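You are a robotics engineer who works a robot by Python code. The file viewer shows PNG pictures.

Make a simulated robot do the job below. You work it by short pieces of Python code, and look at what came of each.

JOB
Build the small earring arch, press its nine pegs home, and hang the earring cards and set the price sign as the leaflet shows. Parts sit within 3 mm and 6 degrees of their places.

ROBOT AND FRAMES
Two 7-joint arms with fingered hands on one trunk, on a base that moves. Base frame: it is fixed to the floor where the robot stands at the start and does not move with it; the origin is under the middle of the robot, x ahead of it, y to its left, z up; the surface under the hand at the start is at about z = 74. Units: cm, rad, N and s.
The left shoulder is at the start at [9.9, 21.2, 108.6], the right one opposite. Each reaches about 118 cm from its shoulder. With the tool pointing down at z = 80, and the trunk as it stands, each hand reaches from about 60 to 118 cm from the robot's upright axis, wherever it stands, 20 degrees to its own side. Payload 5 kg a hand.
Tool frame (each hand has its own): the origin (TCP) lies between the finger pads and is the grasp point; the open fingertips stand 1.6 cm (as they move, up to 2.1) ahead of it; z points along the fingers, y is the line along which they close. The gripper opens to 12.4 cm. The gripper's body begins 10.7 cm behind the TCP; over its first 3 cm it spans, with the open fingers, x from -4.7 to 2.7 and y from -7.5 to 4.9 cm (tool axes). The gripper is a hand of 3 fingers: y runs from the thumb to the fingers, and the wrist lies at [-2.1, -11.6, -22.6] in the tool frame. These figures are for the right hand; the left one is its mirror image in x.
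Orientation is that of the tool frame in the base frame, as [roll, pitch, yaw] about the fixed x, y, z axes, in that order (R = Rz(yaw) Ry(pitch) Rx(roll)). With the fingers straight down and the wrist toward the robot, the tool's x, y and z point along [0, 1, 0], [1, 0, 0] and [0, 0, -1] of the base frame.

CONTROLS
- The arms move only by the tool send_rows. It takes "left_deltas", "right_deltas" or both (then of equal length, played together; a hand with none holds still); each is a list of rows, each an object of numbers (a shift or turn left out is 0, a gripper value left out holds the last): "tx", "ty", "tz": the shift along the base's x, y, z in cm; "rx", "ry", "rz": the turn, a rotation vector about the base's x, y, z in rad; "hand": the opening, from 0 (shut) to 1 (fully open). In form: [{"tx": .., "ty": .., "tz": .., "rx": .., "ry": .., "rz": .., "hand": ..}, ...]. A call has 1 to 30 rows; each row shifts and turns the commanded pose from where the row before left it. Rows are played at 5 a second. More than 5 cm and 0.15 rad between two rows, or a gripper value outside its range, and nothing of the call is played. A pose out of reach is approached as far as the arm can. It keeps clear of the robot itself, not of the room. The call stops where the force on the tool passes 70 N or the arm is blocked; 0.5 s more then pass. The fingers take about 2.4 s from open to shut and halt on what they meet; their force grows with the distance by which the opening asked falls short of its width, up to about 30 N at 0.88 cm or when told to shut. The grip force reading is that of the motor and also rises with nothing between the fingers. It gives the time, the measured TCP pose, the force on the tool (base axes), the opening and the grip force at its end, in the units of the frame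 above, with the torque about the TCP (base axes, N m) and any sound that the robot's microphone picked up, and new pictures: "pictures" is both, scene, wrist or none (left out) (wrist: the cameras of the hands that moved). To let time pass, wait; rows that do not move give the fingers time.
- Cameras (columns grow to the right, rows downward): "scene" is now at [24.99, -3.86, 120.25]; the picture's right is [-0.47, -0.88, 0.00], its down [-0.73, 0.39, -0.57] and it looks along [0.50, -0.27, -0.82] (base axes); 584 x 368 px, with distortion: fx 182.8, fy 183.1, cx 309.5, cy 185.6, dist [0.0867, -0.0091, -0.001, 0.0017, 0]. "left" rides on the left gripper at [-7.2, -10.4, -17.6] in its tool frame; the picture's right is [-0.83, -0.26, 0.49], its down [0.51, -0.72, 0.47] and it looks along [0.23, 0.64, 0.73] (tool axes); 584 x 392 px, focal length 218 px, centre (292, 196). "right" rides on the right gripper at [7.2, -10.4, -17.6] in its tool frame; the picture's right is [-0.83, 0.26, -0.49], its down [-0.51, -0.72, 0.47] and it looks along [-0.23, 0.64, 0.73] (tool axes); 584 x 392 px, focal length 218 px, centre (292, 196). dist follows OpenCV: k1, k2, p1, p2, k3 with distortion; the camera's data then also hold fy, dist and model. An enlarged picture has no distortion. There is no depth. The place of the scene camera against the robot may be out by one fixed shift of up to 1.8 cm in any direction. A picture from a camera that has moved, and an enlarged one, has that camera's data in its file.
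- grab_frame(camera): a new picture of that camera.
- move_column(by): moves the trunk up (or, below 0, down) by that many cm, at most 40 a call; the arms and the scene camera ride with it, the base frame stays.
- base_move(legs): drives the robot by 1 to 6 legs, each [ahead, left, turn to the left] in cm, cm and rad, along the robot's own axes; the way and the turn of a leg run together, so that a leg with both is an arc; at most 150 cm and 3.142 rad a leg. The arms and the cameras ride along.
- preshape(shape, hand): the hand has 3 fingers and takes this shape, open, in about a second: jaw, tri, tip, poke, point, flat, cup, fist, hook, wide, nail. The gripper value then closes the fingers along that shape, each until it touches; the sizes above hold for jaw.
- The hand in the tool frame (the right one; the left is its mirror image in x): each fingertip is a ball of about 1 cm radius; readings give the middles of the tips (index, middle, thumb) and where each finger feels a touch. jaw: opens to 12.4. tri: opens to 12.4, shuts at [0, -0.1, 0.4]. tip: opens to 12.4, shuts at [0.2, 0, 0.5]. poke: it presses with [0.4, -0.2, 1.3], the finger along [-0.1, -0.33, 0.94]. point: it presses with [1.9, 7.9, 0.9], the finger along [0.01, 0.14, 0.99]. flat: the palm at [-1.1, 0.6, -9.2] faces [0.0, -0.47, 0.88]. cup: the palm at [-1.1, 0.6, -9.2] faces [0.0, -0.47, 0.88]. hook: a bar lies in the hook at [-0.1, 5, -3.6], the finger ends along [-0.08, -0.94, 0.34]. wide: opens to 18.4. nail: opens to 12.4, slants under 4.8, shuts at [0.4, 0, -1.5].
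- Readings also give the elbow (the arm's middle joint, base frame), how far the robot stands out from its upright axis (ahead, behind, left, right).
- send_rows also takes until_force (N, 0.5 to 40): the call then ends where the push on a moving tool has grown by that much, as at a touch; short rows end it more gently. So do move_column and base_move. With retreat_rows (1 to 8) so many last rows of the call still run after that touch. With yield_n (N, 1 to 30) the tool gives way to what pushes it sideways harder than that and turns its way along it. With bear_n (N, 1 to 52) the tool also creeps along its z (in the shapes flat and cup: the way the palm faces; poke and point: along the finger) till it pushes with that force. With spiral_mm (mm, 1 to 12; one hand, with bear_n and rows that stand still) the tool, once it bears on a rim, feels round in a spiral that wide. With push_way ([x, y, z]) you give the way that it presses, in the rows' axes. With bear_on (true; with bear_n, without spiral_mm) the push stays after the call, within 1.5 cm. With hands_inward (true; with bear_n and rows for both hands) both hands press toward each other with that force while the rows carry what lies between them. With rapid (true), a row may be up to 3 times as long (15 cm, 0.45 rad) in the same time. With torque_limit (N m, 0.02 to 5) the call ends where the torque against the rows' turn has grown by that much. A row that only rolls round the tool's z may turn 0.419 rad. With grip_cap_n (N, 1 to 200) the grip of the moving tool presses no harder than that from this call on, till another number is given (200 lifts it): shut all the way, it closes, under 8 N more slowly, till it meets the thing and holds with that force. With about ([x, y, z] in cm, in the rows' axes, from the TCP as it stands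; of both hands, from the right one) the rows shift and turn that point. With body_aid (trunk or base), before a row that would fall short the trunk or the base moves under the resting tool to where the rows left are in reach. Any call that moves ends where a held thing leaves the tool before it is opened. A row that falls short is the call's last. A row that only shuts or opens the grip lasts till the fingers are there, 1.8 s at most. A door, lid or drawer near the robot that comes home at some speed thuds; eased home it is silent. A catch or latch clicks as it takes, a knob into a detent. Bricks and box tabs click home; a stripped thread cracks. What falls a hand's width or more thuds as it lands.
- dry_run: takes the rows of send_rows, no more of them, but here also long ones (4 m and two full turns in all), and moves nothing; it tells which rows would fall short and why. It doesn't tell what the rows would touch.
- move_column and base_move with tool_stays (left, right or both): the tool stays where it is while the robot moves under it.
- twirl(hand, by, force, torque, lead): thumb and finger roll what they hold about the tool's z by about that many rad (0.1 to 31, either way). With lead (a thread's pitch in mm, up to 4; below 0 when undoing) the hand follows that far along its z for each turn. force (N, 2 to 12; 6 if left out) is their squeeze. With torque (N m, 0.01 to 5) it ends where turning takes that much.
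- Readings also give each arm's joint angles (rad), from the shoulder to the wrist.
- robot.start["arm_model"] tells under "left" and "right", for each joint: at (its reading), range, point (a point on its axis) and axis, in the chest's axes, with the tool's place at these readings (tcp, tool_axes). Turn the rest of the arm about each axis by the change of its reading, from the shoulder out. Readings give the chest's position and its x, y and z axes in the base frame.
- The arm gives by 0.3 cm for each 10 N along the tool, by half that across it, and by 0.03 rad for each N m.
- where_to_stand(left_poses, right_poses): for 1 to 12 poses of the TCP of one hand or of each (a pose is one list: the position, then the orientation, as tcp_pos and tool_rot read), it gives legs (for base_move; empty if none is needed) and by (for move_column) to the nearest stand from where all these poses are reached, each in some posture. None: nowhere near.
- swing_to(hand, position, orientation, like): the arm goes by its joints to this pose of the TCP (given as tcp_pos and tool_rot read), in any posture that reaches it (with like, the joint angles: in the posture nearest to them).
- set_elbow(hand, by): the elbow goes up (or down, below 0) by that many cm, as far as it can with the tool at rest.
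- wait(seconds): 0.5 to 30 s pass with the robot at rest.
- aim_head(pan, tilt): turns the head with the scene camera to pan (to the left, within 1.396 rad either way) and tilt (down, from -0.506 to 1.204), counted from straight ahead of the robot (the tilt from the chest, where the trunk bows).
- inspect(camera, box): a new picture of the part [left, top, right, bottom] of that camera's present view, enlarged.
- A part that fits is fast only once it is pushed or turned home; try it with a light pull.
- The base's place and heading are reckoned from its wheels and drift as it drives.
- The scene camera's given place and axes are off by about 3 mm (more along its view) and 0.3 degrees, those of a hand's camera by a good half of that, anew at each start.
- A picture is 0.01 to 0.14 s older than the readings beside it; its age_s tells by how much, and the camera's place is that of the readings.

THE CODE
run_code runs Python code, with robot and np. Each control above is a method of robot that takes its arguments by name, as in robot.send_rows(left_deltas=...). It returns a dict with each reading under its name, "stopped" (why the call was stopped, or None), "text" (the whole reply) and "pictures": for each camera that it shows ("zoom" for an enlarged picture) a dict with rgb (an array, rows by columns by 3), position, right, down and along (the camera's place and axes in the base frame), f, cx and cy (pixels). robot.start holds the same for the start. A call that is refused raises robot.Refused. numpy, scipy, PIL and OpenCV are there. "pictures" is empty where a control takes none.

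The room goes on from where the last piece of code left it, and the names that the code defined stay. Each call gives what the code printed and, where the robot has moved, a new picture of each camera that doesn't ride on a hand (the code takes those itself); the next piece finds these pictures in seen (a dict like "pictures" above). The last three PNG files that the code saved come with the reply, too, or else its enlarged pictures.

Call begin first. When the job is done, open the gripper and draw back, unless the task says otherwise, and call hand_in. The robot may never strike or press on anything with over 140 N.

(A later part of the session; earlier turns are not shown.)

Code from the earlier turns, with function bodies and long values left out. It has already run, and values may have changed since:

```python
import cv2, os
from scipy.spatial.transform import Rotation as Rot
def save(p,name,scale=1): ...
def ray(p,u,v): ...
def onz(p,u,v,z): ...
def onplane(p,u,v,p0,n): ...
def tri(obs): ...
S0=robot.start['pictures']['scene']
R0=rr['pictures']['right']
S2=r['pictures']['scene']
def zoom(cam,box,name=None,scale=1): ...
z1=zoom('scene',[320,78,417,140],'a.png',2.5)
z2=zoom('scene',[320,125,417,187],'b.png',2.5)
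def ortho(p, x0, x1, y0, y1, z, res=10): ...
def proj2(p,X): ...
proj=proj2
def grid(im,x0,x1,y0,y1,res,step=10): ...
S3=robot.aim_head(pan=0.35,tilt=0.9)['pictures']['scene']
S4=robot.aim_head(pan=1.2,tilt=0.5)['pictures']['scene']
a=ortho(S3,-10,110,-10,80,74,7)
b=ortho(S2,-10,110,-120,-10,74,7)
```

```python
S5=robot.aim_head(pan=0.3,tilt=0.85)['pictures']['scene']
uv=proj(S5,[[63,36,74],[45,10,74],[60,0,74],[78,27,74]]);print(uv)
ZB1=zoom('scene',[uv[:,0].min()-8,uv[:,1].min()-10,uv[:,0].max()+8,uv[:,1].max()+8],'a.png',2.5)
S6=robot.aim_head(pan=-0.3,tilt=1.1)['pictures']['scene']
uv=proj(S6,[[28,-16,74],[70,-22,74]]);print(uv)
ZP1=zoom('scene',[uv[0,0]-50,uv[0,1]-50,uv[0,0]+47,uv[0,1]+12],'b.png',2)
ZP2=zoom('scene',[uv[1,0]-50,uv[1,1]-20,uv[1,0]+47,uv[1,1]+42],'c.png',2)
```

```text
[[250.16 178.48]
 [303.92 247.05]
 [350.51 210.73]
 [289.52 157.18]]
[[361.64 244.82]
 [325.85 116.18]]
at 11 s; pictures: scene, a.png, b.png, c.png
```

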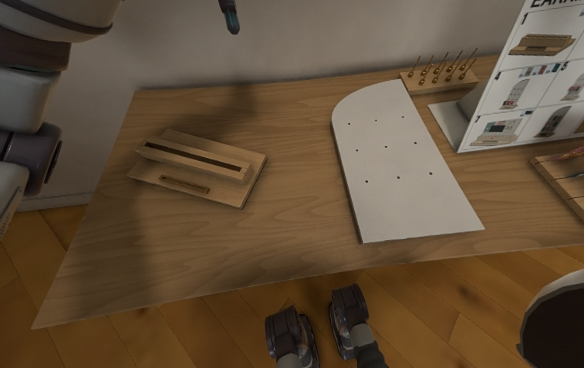

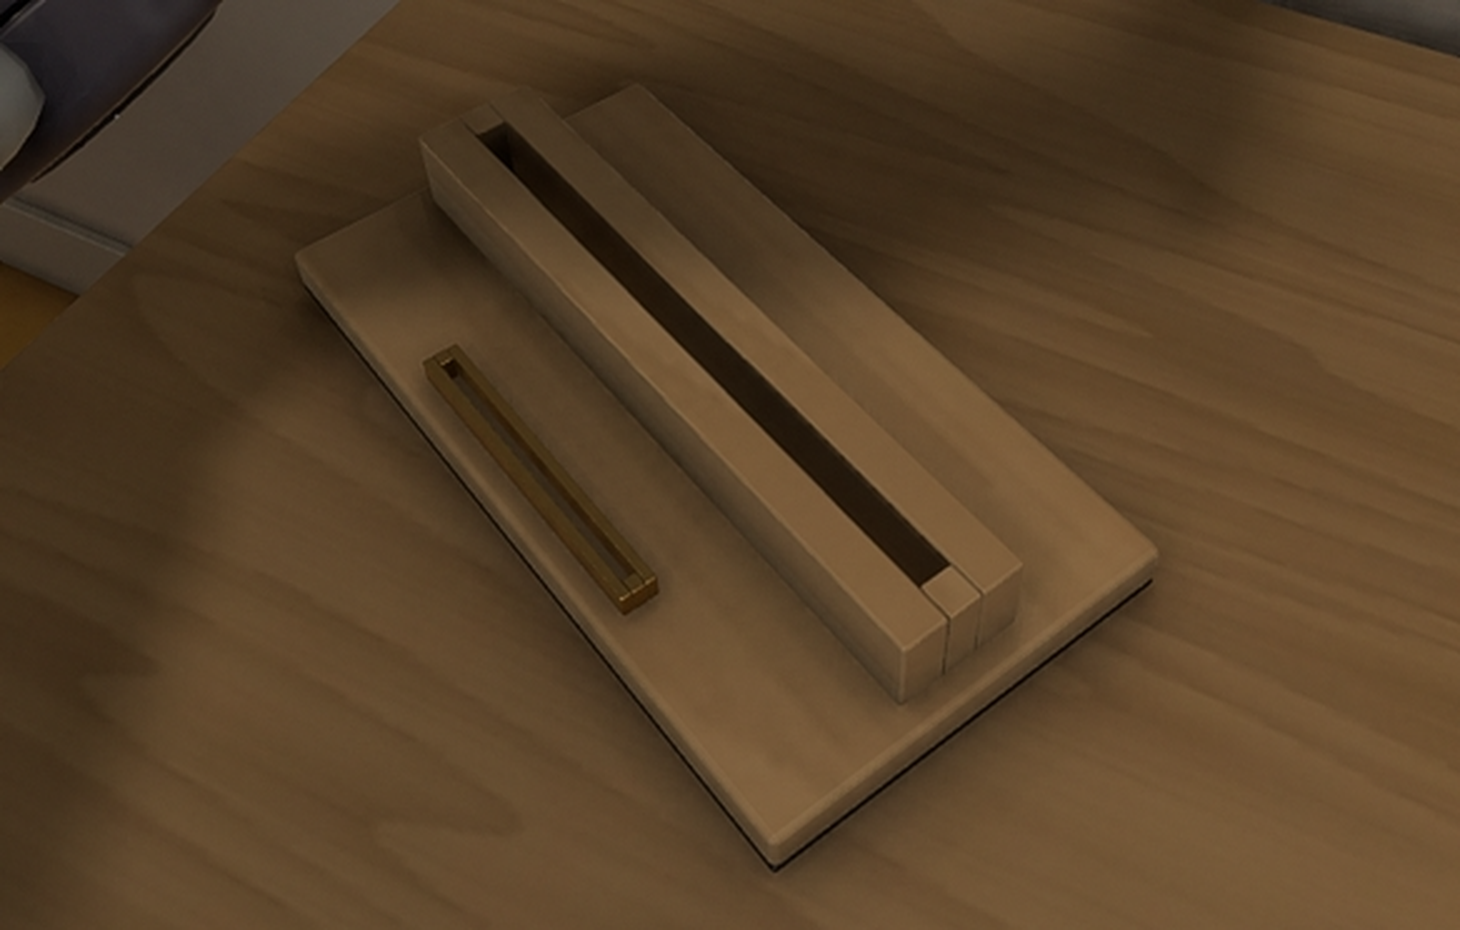

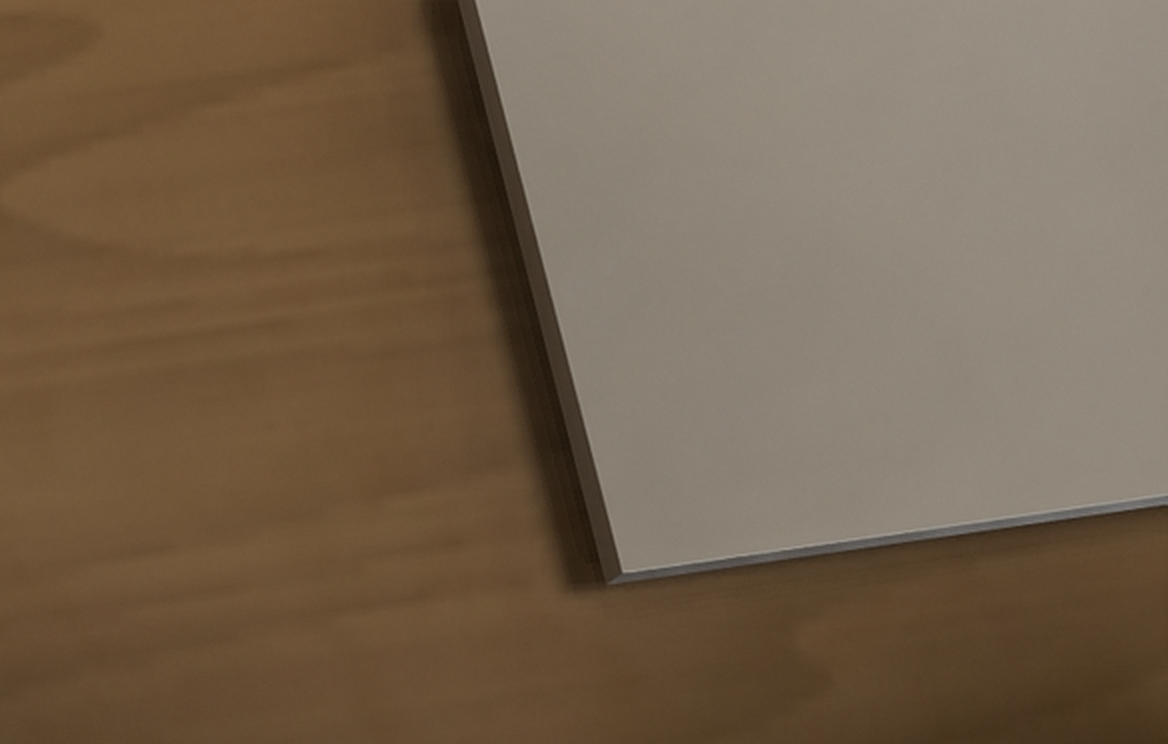

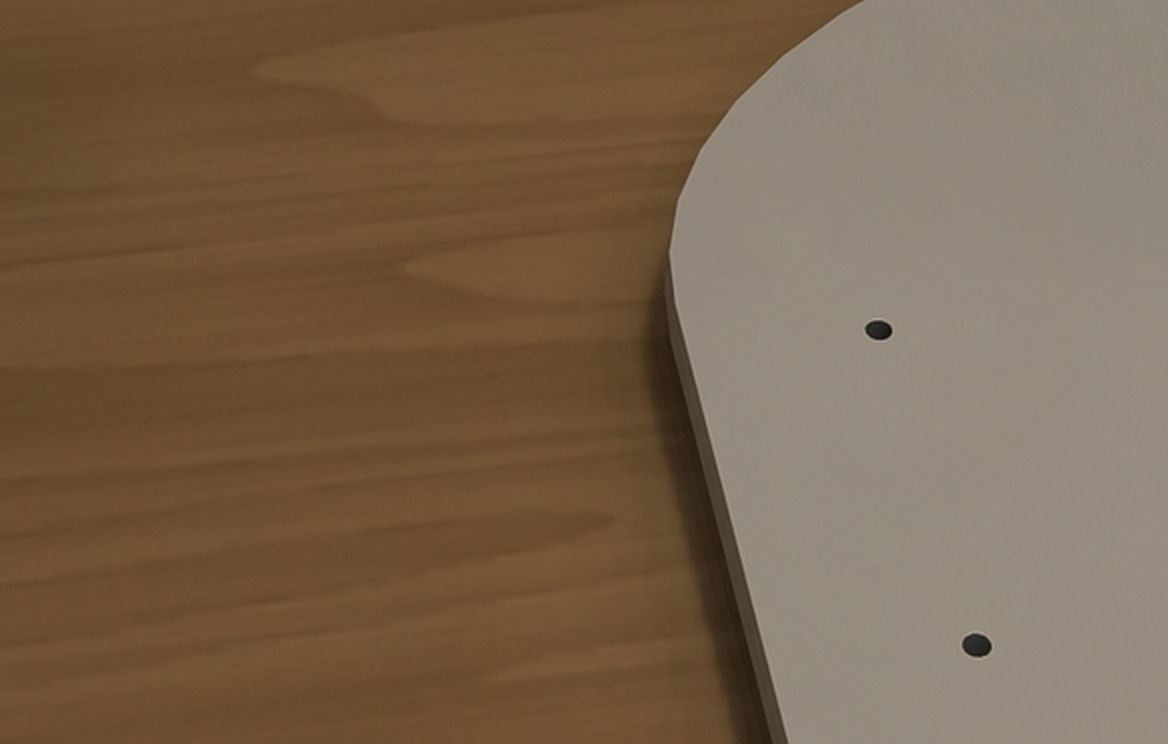

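```python
def blob(p,u,v,r=5,dark=True):
    g=np.asarray(p['rgb']).astype(float).mean(2)
    for it in range(2):
        u0,v0=int(round(u)),int(round(v))
        w=g[v0-r:v0+r+1,u0-r:u0+r+1]
        bg=np.median(np.concatenate([w[0],w[-1],w[:,0],w[:,-1]]))
        d=(bg-w) if dark else (w-bg)
        d=np.clip(d-0.25*d.max(),0,None)
        yy,xx=np.mgrid[v0-r:v0+r+1,u0-r:u0+r+1]
        u,v=(d*xx).sum()/d.sum(),(d*yy).sum()/d.sum()
    return u,v
rh={'TL':(186,239),'TM':(242,280),'TR':(296,319),'ML':(99,288),'MM':(168,336),'MR':(233,381),'BM':(58,418),'BR':(141,471)}
sh={'TL':(317,153),'TM':(340,147),'TR':(363,141),'ML':(328,176),'MM':(354,169),'MR':(379,162),'BL':(343,204),'BM':(370,196),'BR':(397,188)}
H={}
for k in rh:
    a=blob(R0,rh[k][0]/1.5,rh[k][1]/1.5,6);b=blob(S0,*sh[k],4)
    H[k],e=tri([(R0,*a),(S0,*b)]);print(k,H[k],np.round(e,2))
```

```text
TL [ 58.6  -24.6   80.03] [0.43 0.43]
TM [ 57.2  -32.04  80.31] [0.4 0.4]
TR [ 55.83 -39.4   80.52] [0.37 0.37]
ML [ 49.54 -23.11  79.93] [0.33 0.33]
MM [ 48.19 -30.58  80.2 ] [0.29 0.29]
MR [ 46.82 -37.94  80.49] [0.25 0.25]
BM [ 39.15 -29.09  80.08] [0.15 0.15]
BR [ 37.86 -36.49  80.35] [0.11 0.11]
at 11 s; pictures: none, as the robot has not moved
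```

```python
AM=robot.start['arm_model']
ST=dict(robot.wait(seconds=0.5))
def upd(r):
    global ST
    if 'left_tcp_pos' in r: ST=dict(r)
    return r
def rpy2R(e): return Rot.from_euler('xyz',e).as_matrix()
def R2rpy(R): return [float(a) for a in Rot.from_matrix(R).as_euler('xyz')]
def pose(h,r=None):
    r=r or ST
    return np.array(r[h+'_tcp_pos'],float),rpy2R(r[h+'_tool_rot'])
def unit(v): v=np.array(v,float); return v/np.linalg.norm(v)
def Rzy(z,y):
    z=unit(z);y=np.array(y,float);y=unit(y-z*(y@z));return np.stack([np.cross(y,z),y,z],1)
def Ryz(y,z):
    y=unit(y);z=np.array(z,float);z=unit(z-y*(y@z));return np.stack([np.cross(y,z),y,z],1)
def rv(v): return Rot.from_rotvec(v).as_matrix()
def chest(r=None):
    r=r or ST
    return np.array(r['chest position'],float),np.array(r['chest axes'],float).T
def rodr(a,t):
    K=np.array([[0,-a[2],a[1]],[a[2],0,-a[0]],[-a[1],a[0],0]]);return np.eye(3)+np.sin(t)*K+(1-np.cos(t))*K@K
MD={h:dict(at=np.array(AM[h]['at']),rng=np.array(AM[h]['range']),pt=np.array(AM[h]['point']),ax=np.array([unit(a) for a in AM[h]['axis']]),tcp=np.array(AM[h]['tcp']),R=np.array(AM[h]['tool_axes']).T) for h in('left','right')}
def fk(h,q,ch=None):
    m=MD[h];cp,cR=ch or chest()
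    R=cR.copy();t=cp.copy();P=[];A=[]
    for i in range(7):
        P.append(R@m['pt'][i]+t);A.append(R@m['ax'][i])
        Ri=rodr(m['ax'][i],q[i]-m['at'][i]);ti=m['pt'][i]-Ri@m['pt'][i]
        t=R@ti+t;R=R@Ri
    return R@m['tcp']+t,R@m['R'],np.array(P),np.array(A)
def ik(h,p,R,q0,ch=None,it=80,margin=0.03):
    m=MD[h];q=np.array(q0,float);lo=m['rng'][:,0]+margin;hi=m['rng'][:,1]-margin
    for k in range(it):
        pp,RR,P,A=fk(h,q,ch)
        e=np.concatenate([p-pp,30*Rot.from_matrix(R@RR.T).as_rotvec()])
        if np.linalg.norm(e)<0.02: break
        J=np.vstack([np.cross(A,pp-P).T,30*A.T])
        free=np.ones(7,bool)
        for _ in range(3):
            Jf=J*free
            dq=Jf.T@np.linalg.solve(Jf@Jf.T+2*np.eye(6),e)
            blk=((q<=lo+1e-9)&(dq<0))|((q>=hi-1e-9)&(dq>0))
            if not (blk&free).any(): break
            free&=~blk
        s=np.abs(dq).max()
        if s>0.4: dq*=0.4/s
        q=np.clip(q+dq,lo,hi)
    return q,np.linalg.norm(e)
def joints(h): return np.array(ST[h+'_joint angles'])
def brief(r=None,hs=('left','right')):
    r=r or ST
    for h in hs:
        print(h[0].upper(),'p',np.array(r[h+'_tcp_pos']),'rot',np.round(r[h+'_tool_rot'],3).tolist(),'F',r[h+'_wrist_force'],'M',r[h+'_moment'],'op',r[h+'_opening'],'gf',r[h+'_grip_force'])
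    extra=[l for l in r['text'].split('\n') if not any(l.startswith(k) for k in KNOWN)]
    print('  t',r['t'],'stopped',r['stopped'],'|',' | '.join(extra))
KNOWN=[h+'_'+k+':' for h in('left','right') for k in('tcp_pos','tool_rot','wrist_force','moment','opening','grip_force','shape','fingertips','joint angles','elbow')]+['t:','trunk travel','robot x, y','stands out','chest ','head pan','left joints allow','right joints allow']
def mkrows(p0,R0,p1,R1,ds=3.0,da=0.12,n=None):
    dp=np.array(p1)-p0;w=Rot.from_matrix(R1@R0.T).as_rotvec()
    n=n or max(1,int(np.ceil(max(np.linalg.norm(dp)/ds,np.linalg.norm(w)/da))))
    return [dict(tx=dp[0]/n,ty=dp[1]/n,tz=dp[2]/n,rx=w[0]/n,ry=w[1]/n,rz=w[2]/n) for _ in range(n)]
def fl(rows): return [{k:float(v) for k,v in r.items()} for r in rows]
def send(h,rows,**kw):
    rows=fl(rows)
    for i in range(0,len(rows),30):
        r=upd(robot.send_rows(**{h+'_deltas':rows[i:i+30]},**kw))
        if r['stopped']: print('STOP:',r['stopped']);break
    return r
def goto(h,p=None,R=None,ds=3.0,da=0.12,hand=None,**kw):
    p0,R0=pose(h)
    rows=mkrows(p0,R0,p0 if p is None else p,R0 if R is None else R,ds,da)
    if hand is not None: rows[0]['hand']=hand
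    return send(h,rows,**kw)
def dry(h,p,R):
    p0,R0=pose(h)
    rows=mkrows(p0,R0,p,R,5,0.15)
    if len(rows)>30: rows=mkrows(p0,R0,p,R,n=30)
    return robot.dry_run(**{h+'_deltas':fl(rows)})['text']
for h in('left','right'):
    p,R,P,A=fk(h,joints(h));print(p,pose(h)[0],Rot.from_matrix(R@pose(h)[1].T).magnitude());print(P, (P[5]-p)@R, A[6]@R)
brief()
```

```text
[ 74.09  -0.14 100.12] [ 74.25  -0.25 100.05] 0.0011614739007439808
[[  9.78  12.73 108.65]
 [  9.78  21.11 108.65]
 [ 22.39  26.23 104.08]
 [ 53.51  35.72  95.39]
 [ 58.81  25.11 103.88]
 [ 62.49   1.98 122.67]
 [ 65.8    1.99 118.27]] [  2.13 -11.58 -22.56] [-0.  -0.6 -0.8]
[ 47.45 -50.41 120.31] [ 47.49 -50.29 120.34] 0.001717952495417504
[[  9.78 -12.86 108.65]
 [  9.78 -21.23 108.65]
 [  9.77 -35.57 108.05]
 [ 11.87 -69.15 109.54]
 [ 20.25 -66.03 121.06]
 [ 35.9  -52.56 142.87]
 [ 39.21 -52.55 138.47]] [ -2.13 -11.57 -22.56] [0.  0.6 0.8]
L p [ 74.25  -0.25 100.05] rot [3.141, -0.001, 1.571] F [0.6, 0.2, 0.6] M [0.01, 0.01, 0.01] op 12.36 gf 0.1
R p [ 47.49 -50.29 120.34] rot [-3.142, 0.0, 1.57] F [-0.4, 0.0, -0.4] M [0.0, 0.01, 0.03] op 12.37 gf 0.0
  t 11.1 stopped None | left_mean force: [0.28, -0.2, 0.28] | right_mean force: [-0.07, 0.3, -0.11]
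at 11 s; pictures: scene
```

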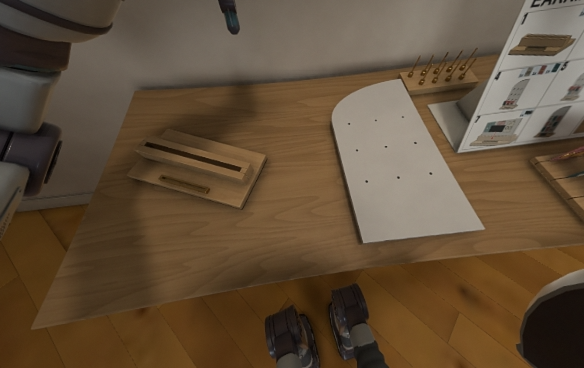

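```python
p,R=pose('right')
R1=rv([0,0,-1.9])@R
print(dry('right',[20,-75,120],R1))
```

```text
right hand would fall short: row 8, 10, 11, 12, 13 (row 8: joint 3, 6 at its end (1 is at the shoulder); short by 1.9 cm and 0.105 rad; another posture of the arm reaches the last pose; with body_aid the robot looks for a place from which the rows are in reach)
right fingertips at the last pose, as now bent (base frame): [[18.9, -81.9, 119.5], [16.5, -81.2, 119.4], [22.7, -68.1, 119.7]]
at 11 s; pictures: scene
```

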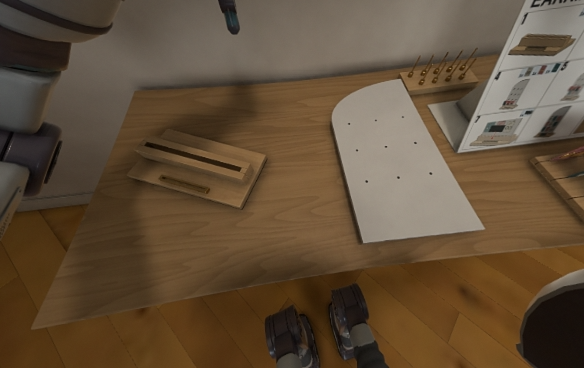

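```python
for P_,a in [([15,-100,120],-1.9),([5,-100,120],-2.3),([0,-100,120],-2.5)]:
    print(P_,dry('right',P_,rv([0,0,a])@R))
```

```text
[15, -100, 120] every row is in reach
right fingertips at the last pose, as now bent (base frame): [[13.9, -106.9, 119.5], [11.5, -106.2, 119.4], [17.6, -93.1, 119.7]]
[5, -100, 120] right hand would fall short: row 16 (row 16: joint 1, 6 at its end (1 is at the shoulder); short by 4.1 cm and 0.157 rad; another posture of the arm reaches the last pose; with body_aid the robot looks for a place from which the rows are in reach)
right fingertips at the last pose, as now bent (base frame): [[1.2, -105.9, 119.6], [-0.8, -104.3, 119.5], [10.0, -94.6, 119.8]]
[0, -100, 120] right hand would fall short: row 15, 16, 17 (row 15: joint 1, 6 at its end (1 is at the shoulder); short by 4.1 cm and 0.157 rad; another posture of the arm reaches the last pose; with body_aid the robot looks for a place from which the rows are in reach)
right fingertips at the last pose, as now bent (base frame): [[-4.8, -104.8, 119.6], [-6.4, -102.9, 119.5], [6.1, -95.6, 119.8]]
at 11 s; pictures: scene
```

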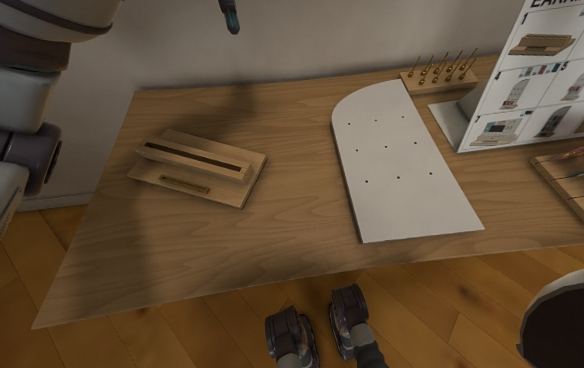

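```python
def grab(c): return robot.grab_frame(camera=c)['pictures'][c]
goto('right',[15,-100,120],rv([0,0,-1.9])@R,ds=4);brief()
Ra=grab('right');save(Ra,'a.png',1.5)
S7=robot.aim_head(pan=-1.39,tilt=0.2)['pictures']['scene']
```

```text
L p [ 74.25  -0.26 100.06] rot [3.141, -0.001, 1.571] F [0.0, -0.3, 0.0] M [0.0, 0.03, 0.0] op 12.36 gf 0.0
R p [  15.44 -100.23  120.  ] rot [3.138, -0.002, -0.326] F [-0.9, 0.7, 0.4] M [0.0, -0.01, 0.01] op 12.38 gf 0.0
  t 16.2 stopped None |
at 18 s; pictures: scene, a.png
```

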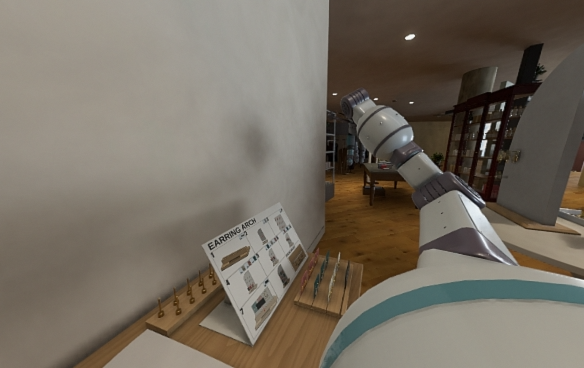

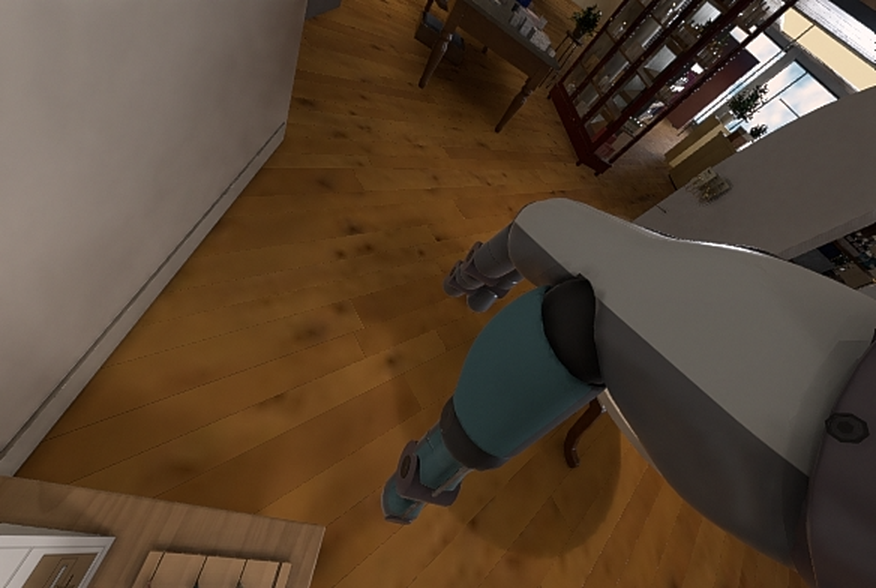

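```python
print('leg',onz(Ra,572/1.5,465/1.5,0),'shadow',[onz(Ra,u/1.5,v/1.5,0) for u,v in[(470,540),(540,555),(615,490)]])
print('edge',onz(Ra,610/1.5,405/1.5,74),onz(Ra,645/1.5,455/1.5,74))
print('tablecorner',onz(Ra,325/1.5,526/1.5,74))
p,R=pose('right')
for P_,Rn in [([5,-90,125],Rzy([-0.6,-0.8,-0.3],[-1,0.3,0.3])),([0,-90,125],Rzy([-0.4,-0.8,-0.5],[-1,0.3,0.0]))]:
    print(dry('right',P_,Rn))
```

```text
leg [-135.29 -107.79    0.  ] shadow [array([-66.3 , -79.16,   0.  ]), array([-102.74,  -71.81,    0.  ]), array([-165.82,  -96.04,    0.  ])]
edge [ -71.31 -116.46   74.  ] [ -81.06 -102.95   74.  ]
tablecorner [ 10.3 -89.6  74. ]
right hand would fall short: row 7, 8, 9, 10, 11, 12, 13 (row 7: joint 1, 6 at its end (1 is at the shoulder); short by 1.3 cm and 0.157 rad; another posture of the arm reaches the last pose; with body_aid the robot looks for a place from which the rows are in reach)
right fingertips at the last pose, as now bent (base frame): [[-0.9, -87.1, 128.1], [-1.4, -86.0, 125.9], [10.6, -93.3, 122.3]]
right hand would fall short: row 7, 8, 9, 10, 11, 12, 13 (row 7: joint 1, 6 at its end (1 is at the shoulder); short by 1.0 cm and 0.105 rad; another posture of the arm reaches the last pose; with body_aid the robot looks for a place from which the rows are in reach)
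right fingertips at the last pose, as now bent (base frame): [[-6.9, -87.6, 126.0], [-6.7, -86.4, 123.8], [6.3, -92.8, 124.3]]
at 18 s; pictures: scene
```

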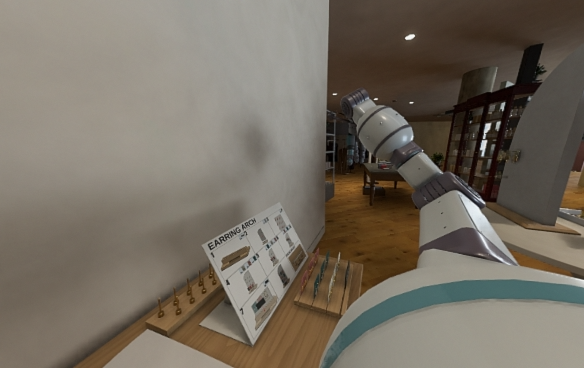

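```python
print(onz(Ra,750/1.5,580/1.5,0),onz(Ra,640/1.5,585/1.5,0))
RD=Rzy([0,0,-1],[1,0,0])
goto('right',[50,-70,122],rv([0,0,-0.5])@RD,ds=4);brief()
robot.aim_head(pan=-0.4,tilt=0.6)
r=upd(robot.base_move(legs=[[-25,-10,0]]));print(r['text'])
```

```text
[-272.7   -47.63    0.  ] [-165.55  -55.72    0.  ]
L p [ 74.24  -0.25 100.07] rot [3.141, -0.001, 1.571] F [0.1, -1.0, 0.5] M [-0.01, 0.01, 0.02] op 12.36 gf 0.1
R p [ 49.9  -69.79 122.25] rot [-3.141, 0.0, 1.064] F [-0.2, -0.1, 0.5] M [0.02, -0.01, 0.03] op 12.38 gf 0.0
  t 21.4 stopped None | 
t: 25.6
left_tcp_pos: [49.26, -9.95, 100.04]
left_tool_rot: [3.141, -0.001, 1.575]
left_wrist_force: [0.2, -0.1, 0.6]
left_moment: [0.0, 0.0, -0.01]
left_opening: 12.36
left_grip_force: 0.1
left_shape: jaw
left_fingertips: [[-0.95, 7.11, 0.42], [1.57, 7.17, 0.51], [0.0, -7.22, 0.21]]
left_joint angles: [1.859, 0.363, -0.827, 1.944, 0.733, -2.014, 1.019]
left_elbow: [28.21, 26.01, 95.13]
right_tcp_pos: [25.28, -79.65, 122.25]
right_tool_rot: [-3.141, 0.004, 1.077]
right_wrist_force: [-0.2, 0.4, 0.0]
right_moment: [0.03, 0.02, 0.01]
right_opening: 12.38
right_grip_force: 0.1
right_shape: jaw
right_fingertips: [[0.9, 7.13, 0.4], [-1.58, 7.18, 0.55], [0.0, -7.18, 0.18]]
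right_joint angles: [-0.77, 1.532, 2.281, 1.747, 1.333, -1.89, 0.471]
right_elbow: [-14.36, -79.15, 111.13]
trunk travel left (down, up): [-27.2, 29.1]
robot x, y, heading: [-24.98, -9.94, 0.006]
stands out: [83.8, 29.7, 44.5, 78.7]
chest position: [-16.64, -10.13, 109.5]
chest axes: [[0.8058, 0.0042, -0.5922], [-0.0053, 1.0, -0.0002], [0.5922, 0.0033, 0.8058]]
head pan, tilt: [-0.4, 0.6]
at 26 s; pictures: scene
```

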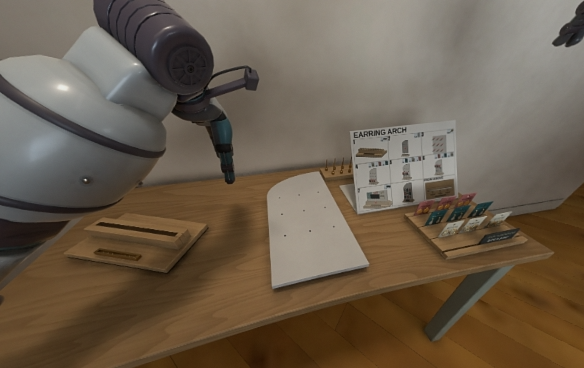

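```python
CAM={'right':(np.array([7.2,-10.4,-17.6]),np.array([-0.83,0.26,-0.49]),np.array([-0.51,-0.72,0.47]),np.array([-0.23,0.64,0.73])),
     'left':(np.array([-7.2,-10.4,-17.6]),np.array([-0.83,-0.26,0.49]),np.array([0.51,-0.72,0.47]),np.array([0.23,0.64,0.73]))}
def lookp(h,R,target,dist,px):
    c,r_,d_,a_=CAM[h]
    d=unit(r_*(px[0]-292)/218+d_*(px[1]-196)/218+a_)
    return np.array(target)-R@(c+d*dist)
Rl=rv([0,0,-0.55])@RD
P_=lookp('right',Rl,[46,-70,91],45,(160,130));print(P_, P_+Rl@CAM['right'][0])
print(dry('right',P_,Rl))
```

```text
[ 20.5  -81.49 106.39] [ 15.4  -69.92 123.99]
every row is in reach
right fingertips at the last pose, as now bent (base frame): [[26.8, -84.5, 106.0], [25.6, -86.7, 105.9], [14.2, -77.8, 106.2]]
at 26 s; pictures: scene
```

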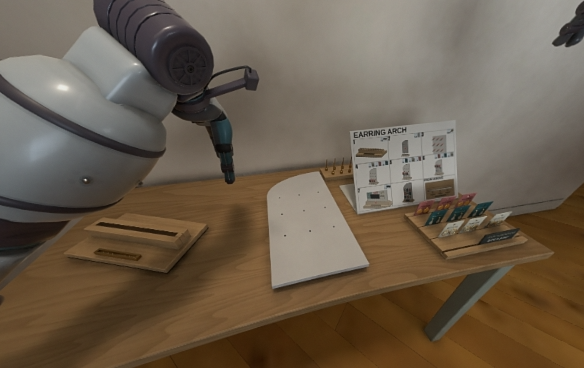

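```python
goto('right',P_+[0,0,-4],Rl,ds=4);brief()
Rb=grab('right');save(Rb,'a.png',2)
```

```text
L p [ 49.22  -9.97 100.07] rot [3.141, -0.001, 1.575] F [-1.0, 0.2, -0.6] M [-0.03, 0.01, -0.03] op 12.36 gf 0.1
R p [ 20.22 -81.51 102.47] rot [3.14, -0.001, 1.025] F [-0.5, -0.2, 0.3] M [-0.03, 0.02, 0.01] op 12.38 gf 0.0
  t 27.9 stopped None |
at 28 s; pictures: scene, a.png
```

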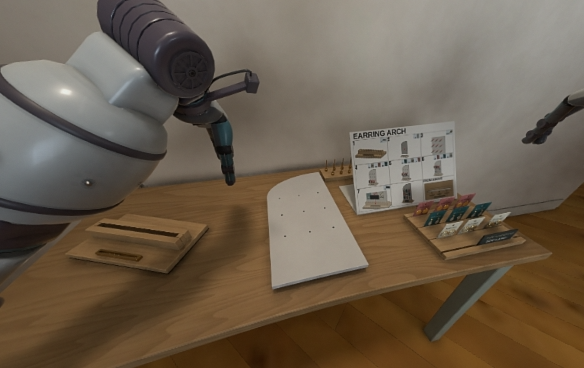

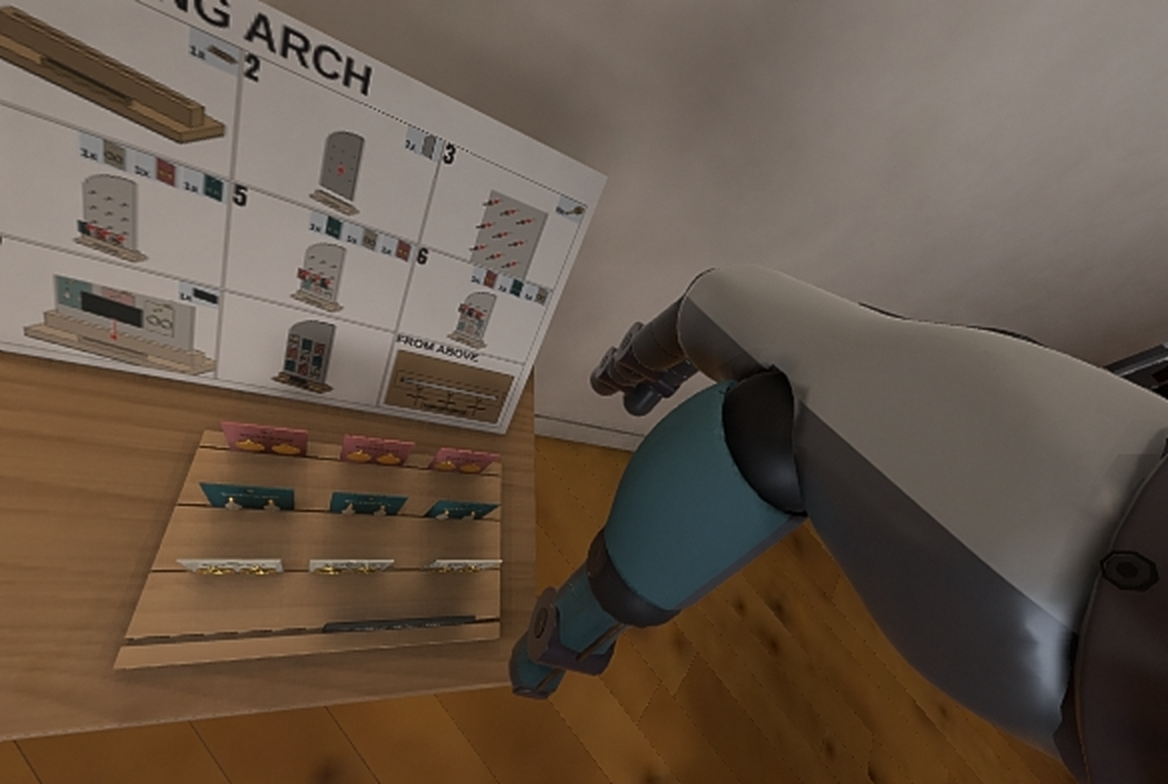

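```python
Zl1=zoom('right',[115,145,212,210],'a.png',2.2)
Zl2=zoom('right',[175,158,272,223],'b.png',2.2)
ZT1=zoom('right',[50,200,270,345],'c.png',2.5)
```

```text
at 28 s; pictures: a.png, b.png, c.png
```

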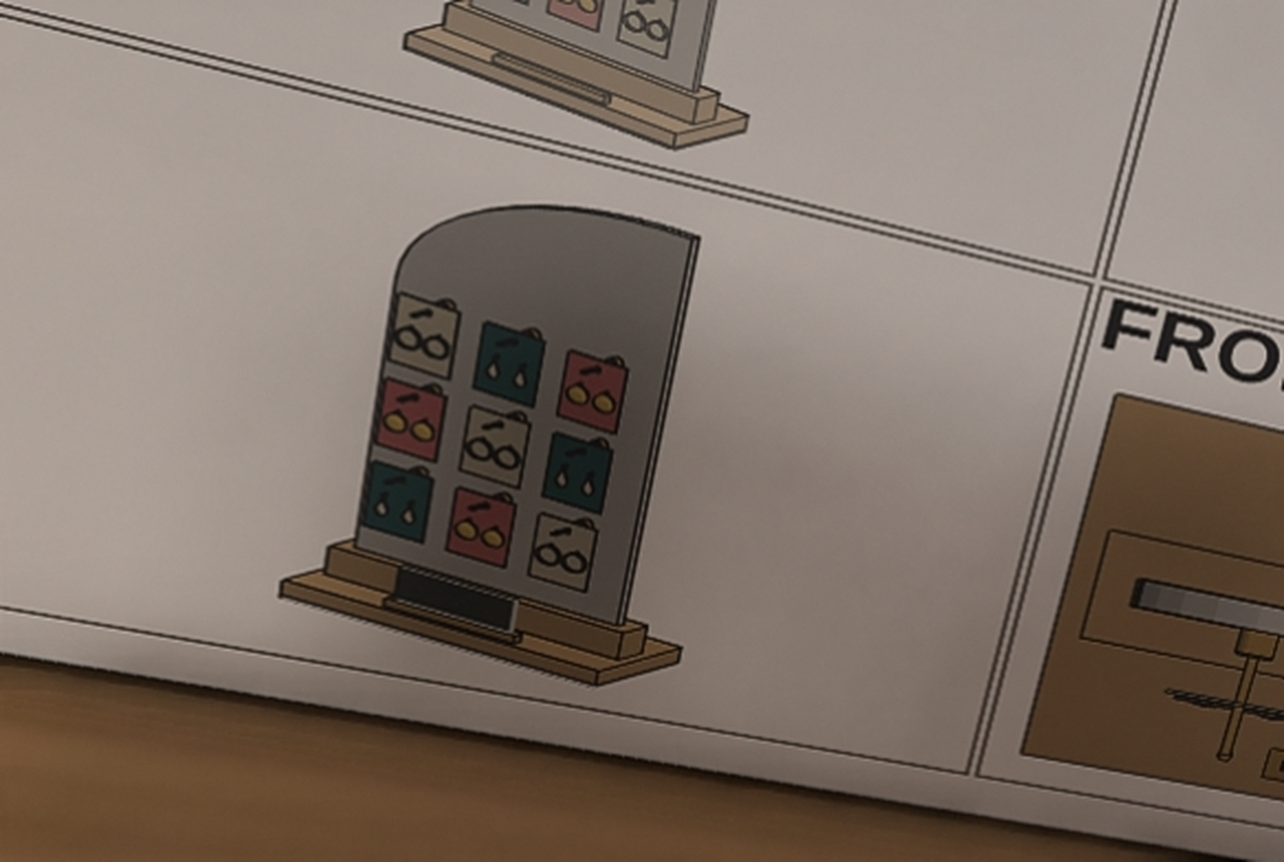

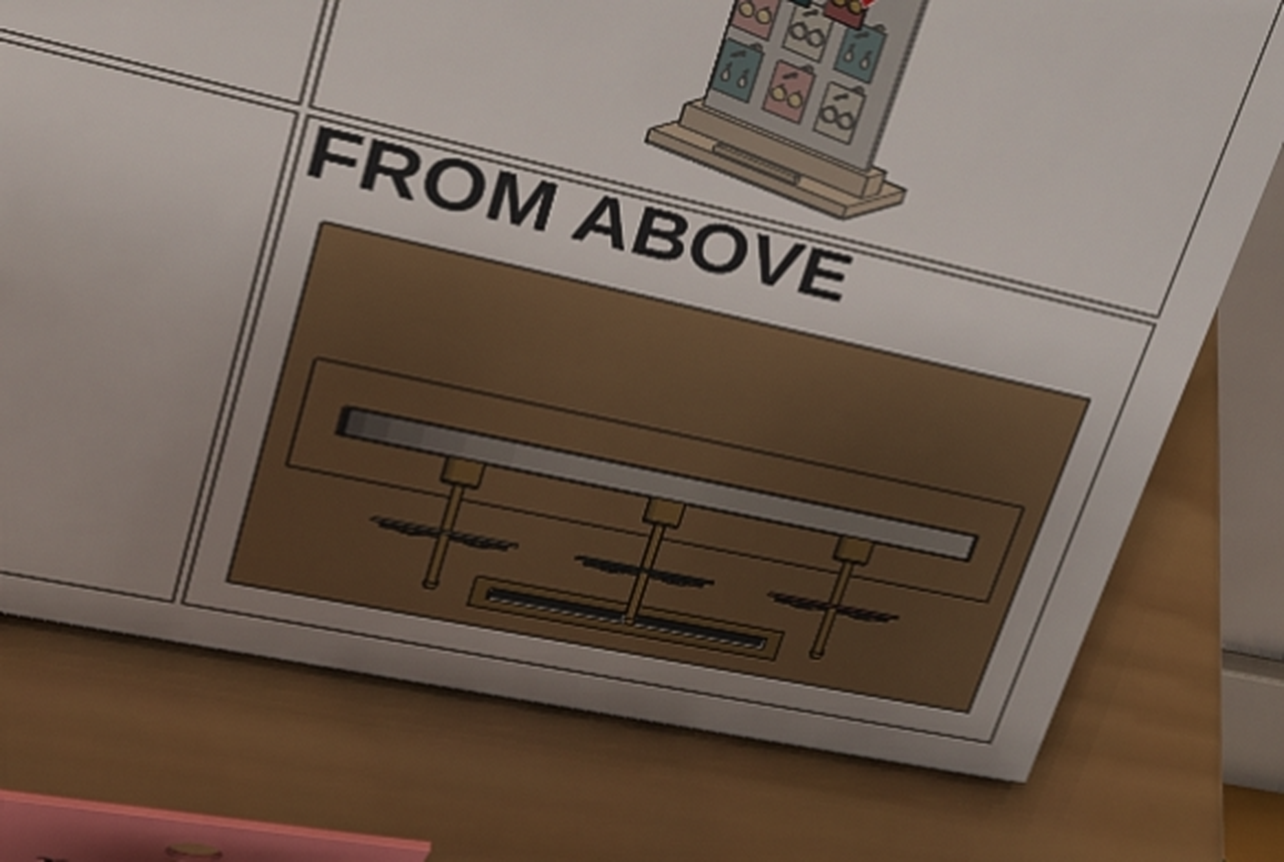

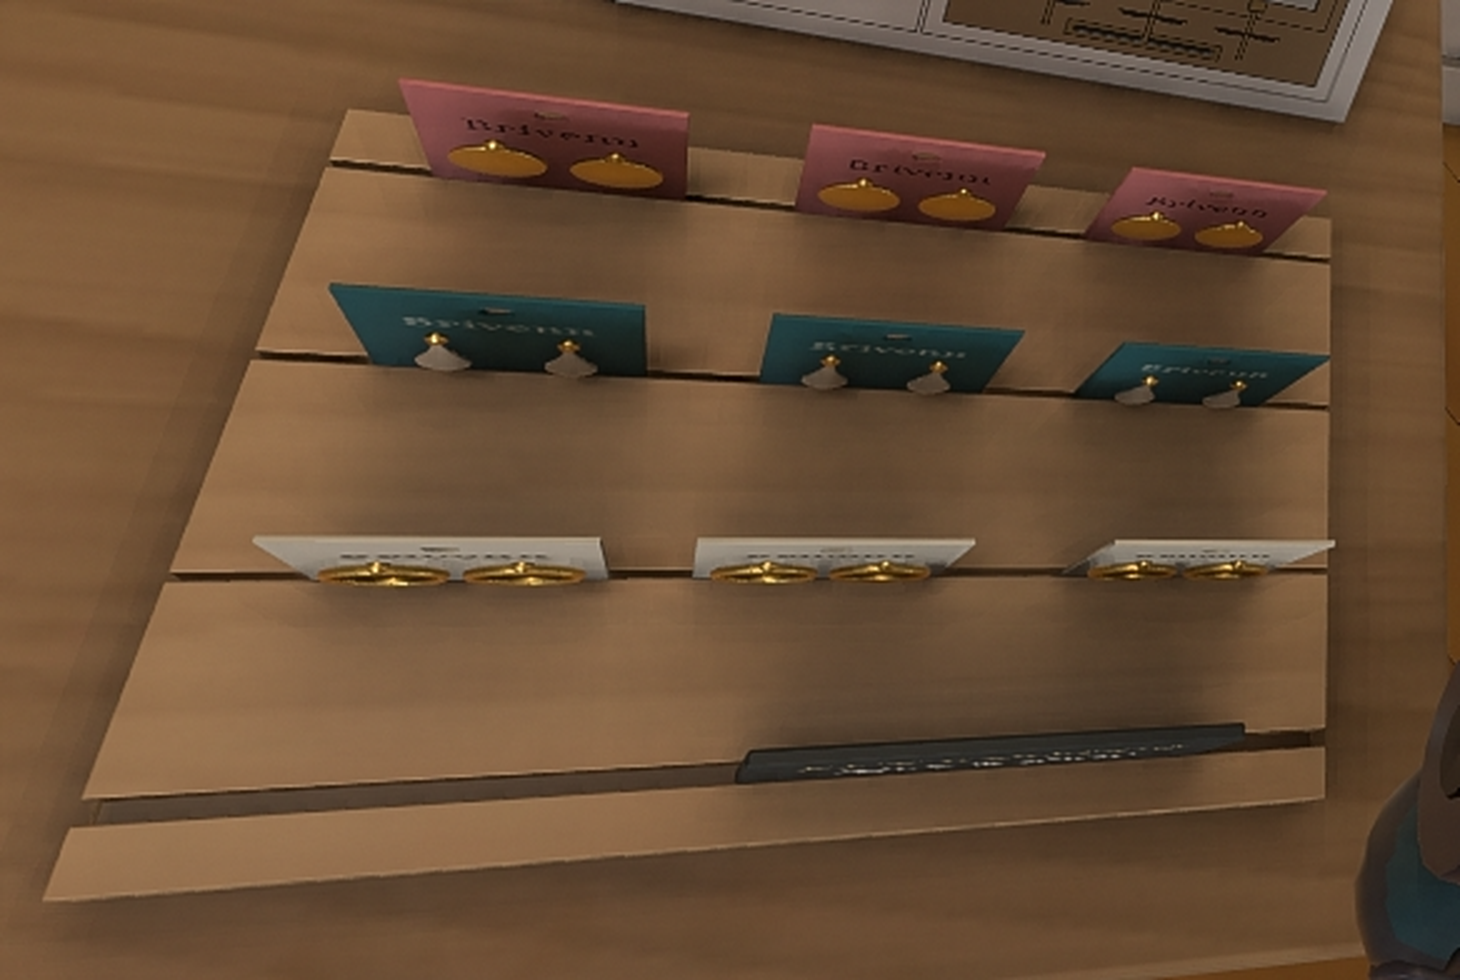

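```python
Rl2=rv([0,0,-0.15])@rv([0,-0.35,0])@RD
P_=lookp('right',Rl2,[25,-76,81],40,(190,200));print(P_, P_+Rl2@CAM['right'][0])
print(dry('right',P_,Rl2))
Rl3=rv([0,0,-0.7])@rv([0,-0.35,0])@RD
P3=lookp('right',Rl3,[25,-76,81],42,(190,200));print(P3, P3+Rl3@CAM['right'][0])
print(dry('right',P3,Rl3))
```

```text
[  9.8  -86.45  94.75] [ -4.75 -76.97 107.72]
every row is in reach
right fingertips at the last pose, as now bent (base frame): [[16.7, -86.7, 96.7], [16.5, -89.2, 96.6], [3.2, -85.5, 92.0]]
[  5.28 -76.23  96.09] [ -2.17 -60.54 109.05]
every row is in reach
right fingertips at the last pose, as now bent (base frame): [[11.2, -80.0, 98.0], [9.6, -82.0, 97.9], [0.3, -72.0, 93.3]]
at 28 s; pictures: scene
```

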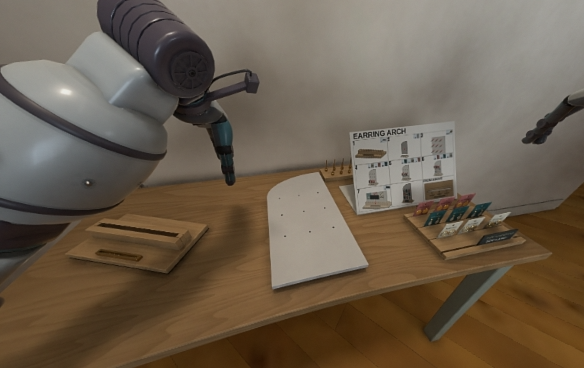

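```python
goto('right',P_,Rl2,ds=4);brief()
Rc=grab('right');save(Rc,'a.png',1.5)
uv=proj(Rc,[[35,-63,76],[17,-64,76],[14,-88,76],[31,-88,84],[35,-63,84]]);print(uv)
ZT2=zoom('right',[uv[:,0].min()-5,uv[:,1].min()-5,uv[:,0].max()+5,uv[:,1].max()+5],'b.png',2.5)
```

```text
L p [ 49.24  -9.93 100.06] rot [3.141, -0.001, 1.575] F [-0.2, 0.5, -0.4] M [0.0, -0.03, -0.04] op 12.36 gf 0.1
R p [  9.9  -86.48  94.73] rot [2.793, -0.001, 1.417] F [0.2, -0.8, -0.1] M [0.02, 0.04, -0.02] op 12.38 gf 0.0
  t 29.5 stopped None | 
[[131.4  158.98]
 [ 63.36 226.03]
 [233.4  296.4 ]
 [264.25 196.97]
 [140.66 123.99]]
at 30 s; pictures: scene, a.png, b.png
```

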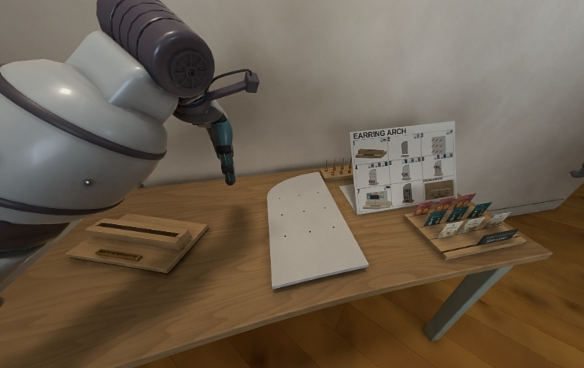

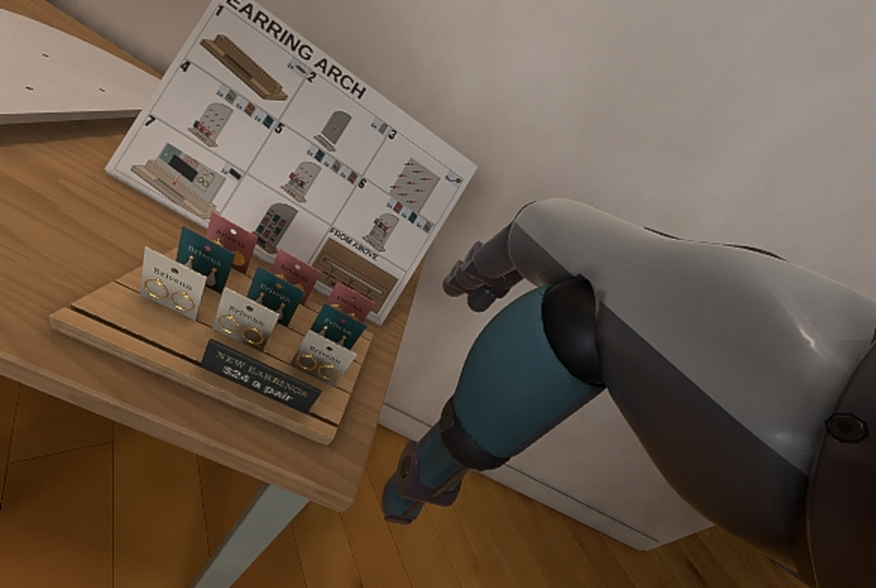

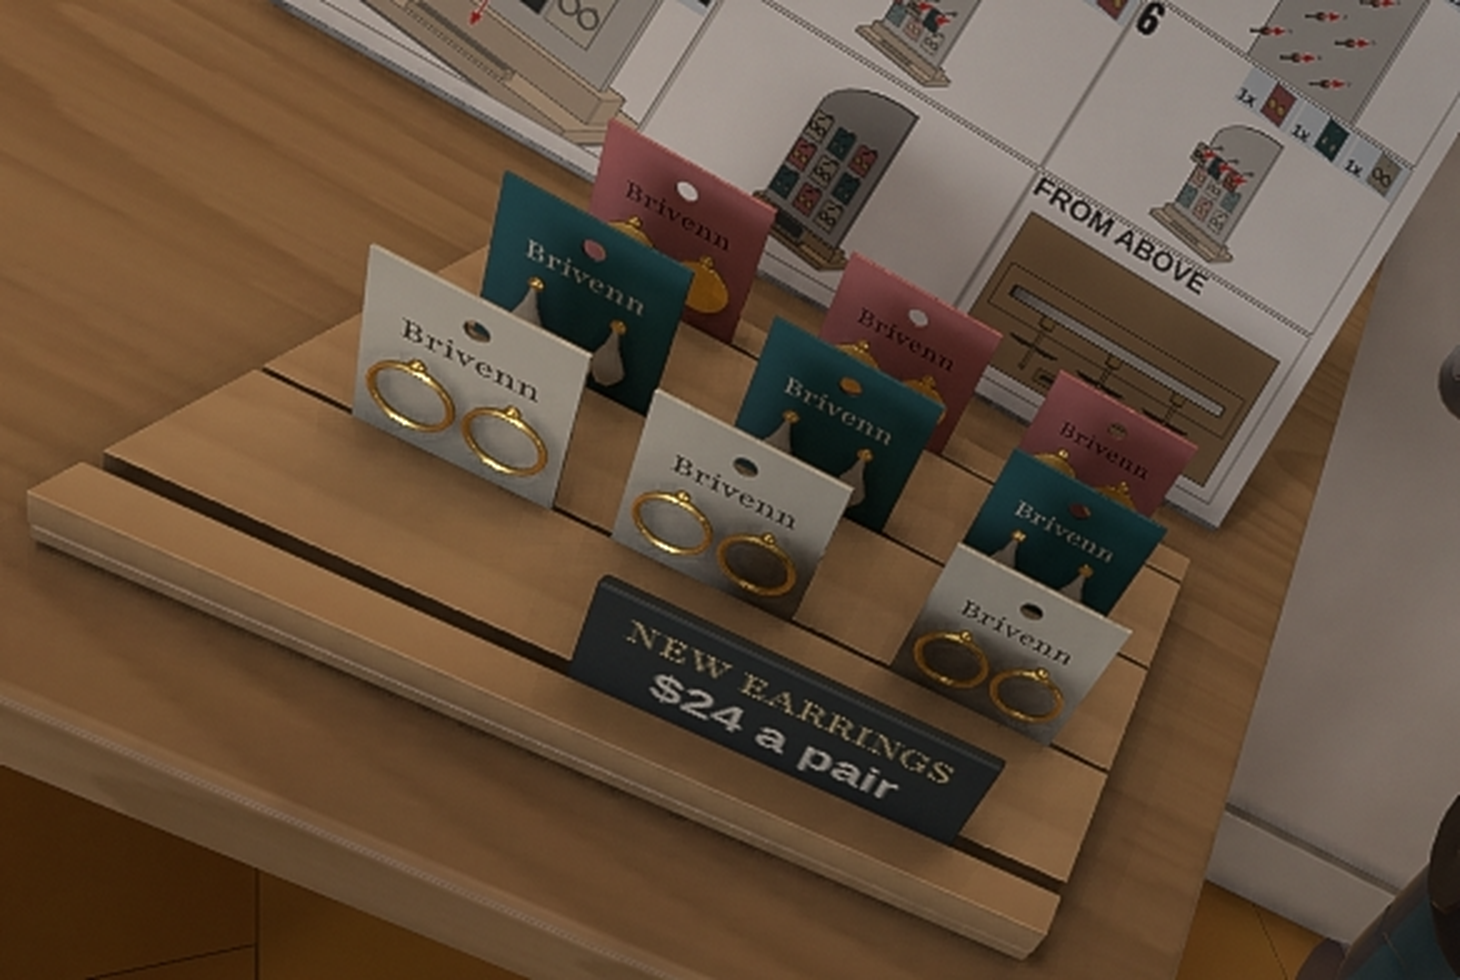

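```python
def T2(pa,sa,pb,sb,pts):
    out={}
    for k,(a,b) in pts.items():
        X,e=tri([(pa,a[0]/sa,a[1]/sa),(pb,b[0]/sb,b[1]/sb)]);out[k]=X;print(k,X,round(e[0],2))
    return out
TR=T2(ZT1,2.5,ZT2,2.5,{
'c0L':((253,539),(370,245)),'c0R':((601,540),(590,353)),'c1L':((696,540),(655,391)),'c1R':((975,542),(851,489)),'c2L':((1115,543),(959,545)),'c2R':((1334,543),(1130,631)),
't0L':((329,286),(505,172)),'t0R':((645,307),(692,268)),'t1L':((774,315),(774,319)),'t1R':((1024,332),(944,406)),'t2L':((1124,344),(1015,451)),'t2R':((1329,357),(1166,529)),
'p0L':((400,81),(609,121)),'p0R':((689,114),(775,210)),'p1L':((812,126),(851,254)),'p1R':((1045,153),(1001,335)),'p2L':((1132,169),(1061,371)),'p2R':((1326,192),(1197,446)),
'c0BR':((607,578),(552,507)),'c1BL':((694,577),(612,535)),'c0h':((438,549),(477,331)),
'sTL':((748,752),(606,574)),'sTR':((1243,724),(1005,761)),'sBL':((736,783),(571,672)),
'trFL':((44,900),(28,493)),'trFR':((1323,798),(1058,899)),'trBR':((1330,218),(1190,560))})
for a,b in[('c0L','c0R'),('c1L','c1R'),('c0L','c1L'),('c1L','c2L'),('c0L','t0L'),('t0L','p0L'),('sTL','sTR')]: print(a,b,TR[b]-TR[a],np.linalg.norm(TR[b]-TR[a]))
z=zoom('right',[0,10,110,100],'a.png',2)
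```

```text
c0L [ 22.83 -63.52  82.5 ] 0.04
c0R [ 22.02 -68.98  82.68] 0.01
c1L [ 21.84 -70.68  82.45] 0.04
c1R [ 21.01 -76.13  82.58] 0.01
c2L [ 20.58 -79.3   82.51] 0.04
c2R [ 19.81 -84.69  82.58] 0.0
t0L [ 27.76 -63.97  82.48] 0.05
t0R [ 26.9  -69.4   82.73] 0.01
t1L [ 26.67 -71.93  82.38] 0.02
t1R [ 25.84 -77.36  82.59] 0.02
t2L [ 25.43 -79.84  82.38] 0.05
t2R [ 24.61 -85.19  82.57] 0.0
p0L [ 32.45 -64.54  82.4 ] 0.05
p0R [ 31.65 -69.98  82.57] 0.03
p1L [ 31.44 -72.6   82.4 ] 0.04
p1R [ 30.65 -78.04  82.54] 0.02
p2L [ 30.19 -80.31  82.53] 0.05
p2R [ 29.39 -85.72  82.62] 0.02
c0BR [ 22.34 -69.04  76.25] 0.06
c1BL [ 22.08 -70.79  76.3 ] 0.04
c0h [ 22.46 -66.25  81.48] 0.06
sTL [ 17.7  -71.93  80.03] 0.04
sTR [ 16.17 -82.77  80.  ] 0.02
sBL [ 17.35 -71.95  76.32] 0.09
trFL [ 17.72 -60.34  76.13] 0.05
trFR [ 14.06 -85.56  77.83] 0.14
trBR [ 30.99 -88.55  76.02] 0.05
c0L c0R [-0.81 -5.46  0.18] 5.526394313284046
c1L c1R [-0.83 -5.45  0.13] 5.51471871131726
c0L c1L [-0.99 -7.16 -0.05] 7.231140425033272
c1L c2L [-1.26 -8.62  0.06] 8.710033092191335
c0L t0L [ 4.93 -0.46 -0.02] 4.947021770929338
t0L p0L [ 4.69 -0.56 -0.08] 4.725748863441882
sTL sTR [ -1.53 -10.84  -0.03] 10.947091526744542
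at 30 s; pictures: a.png
```

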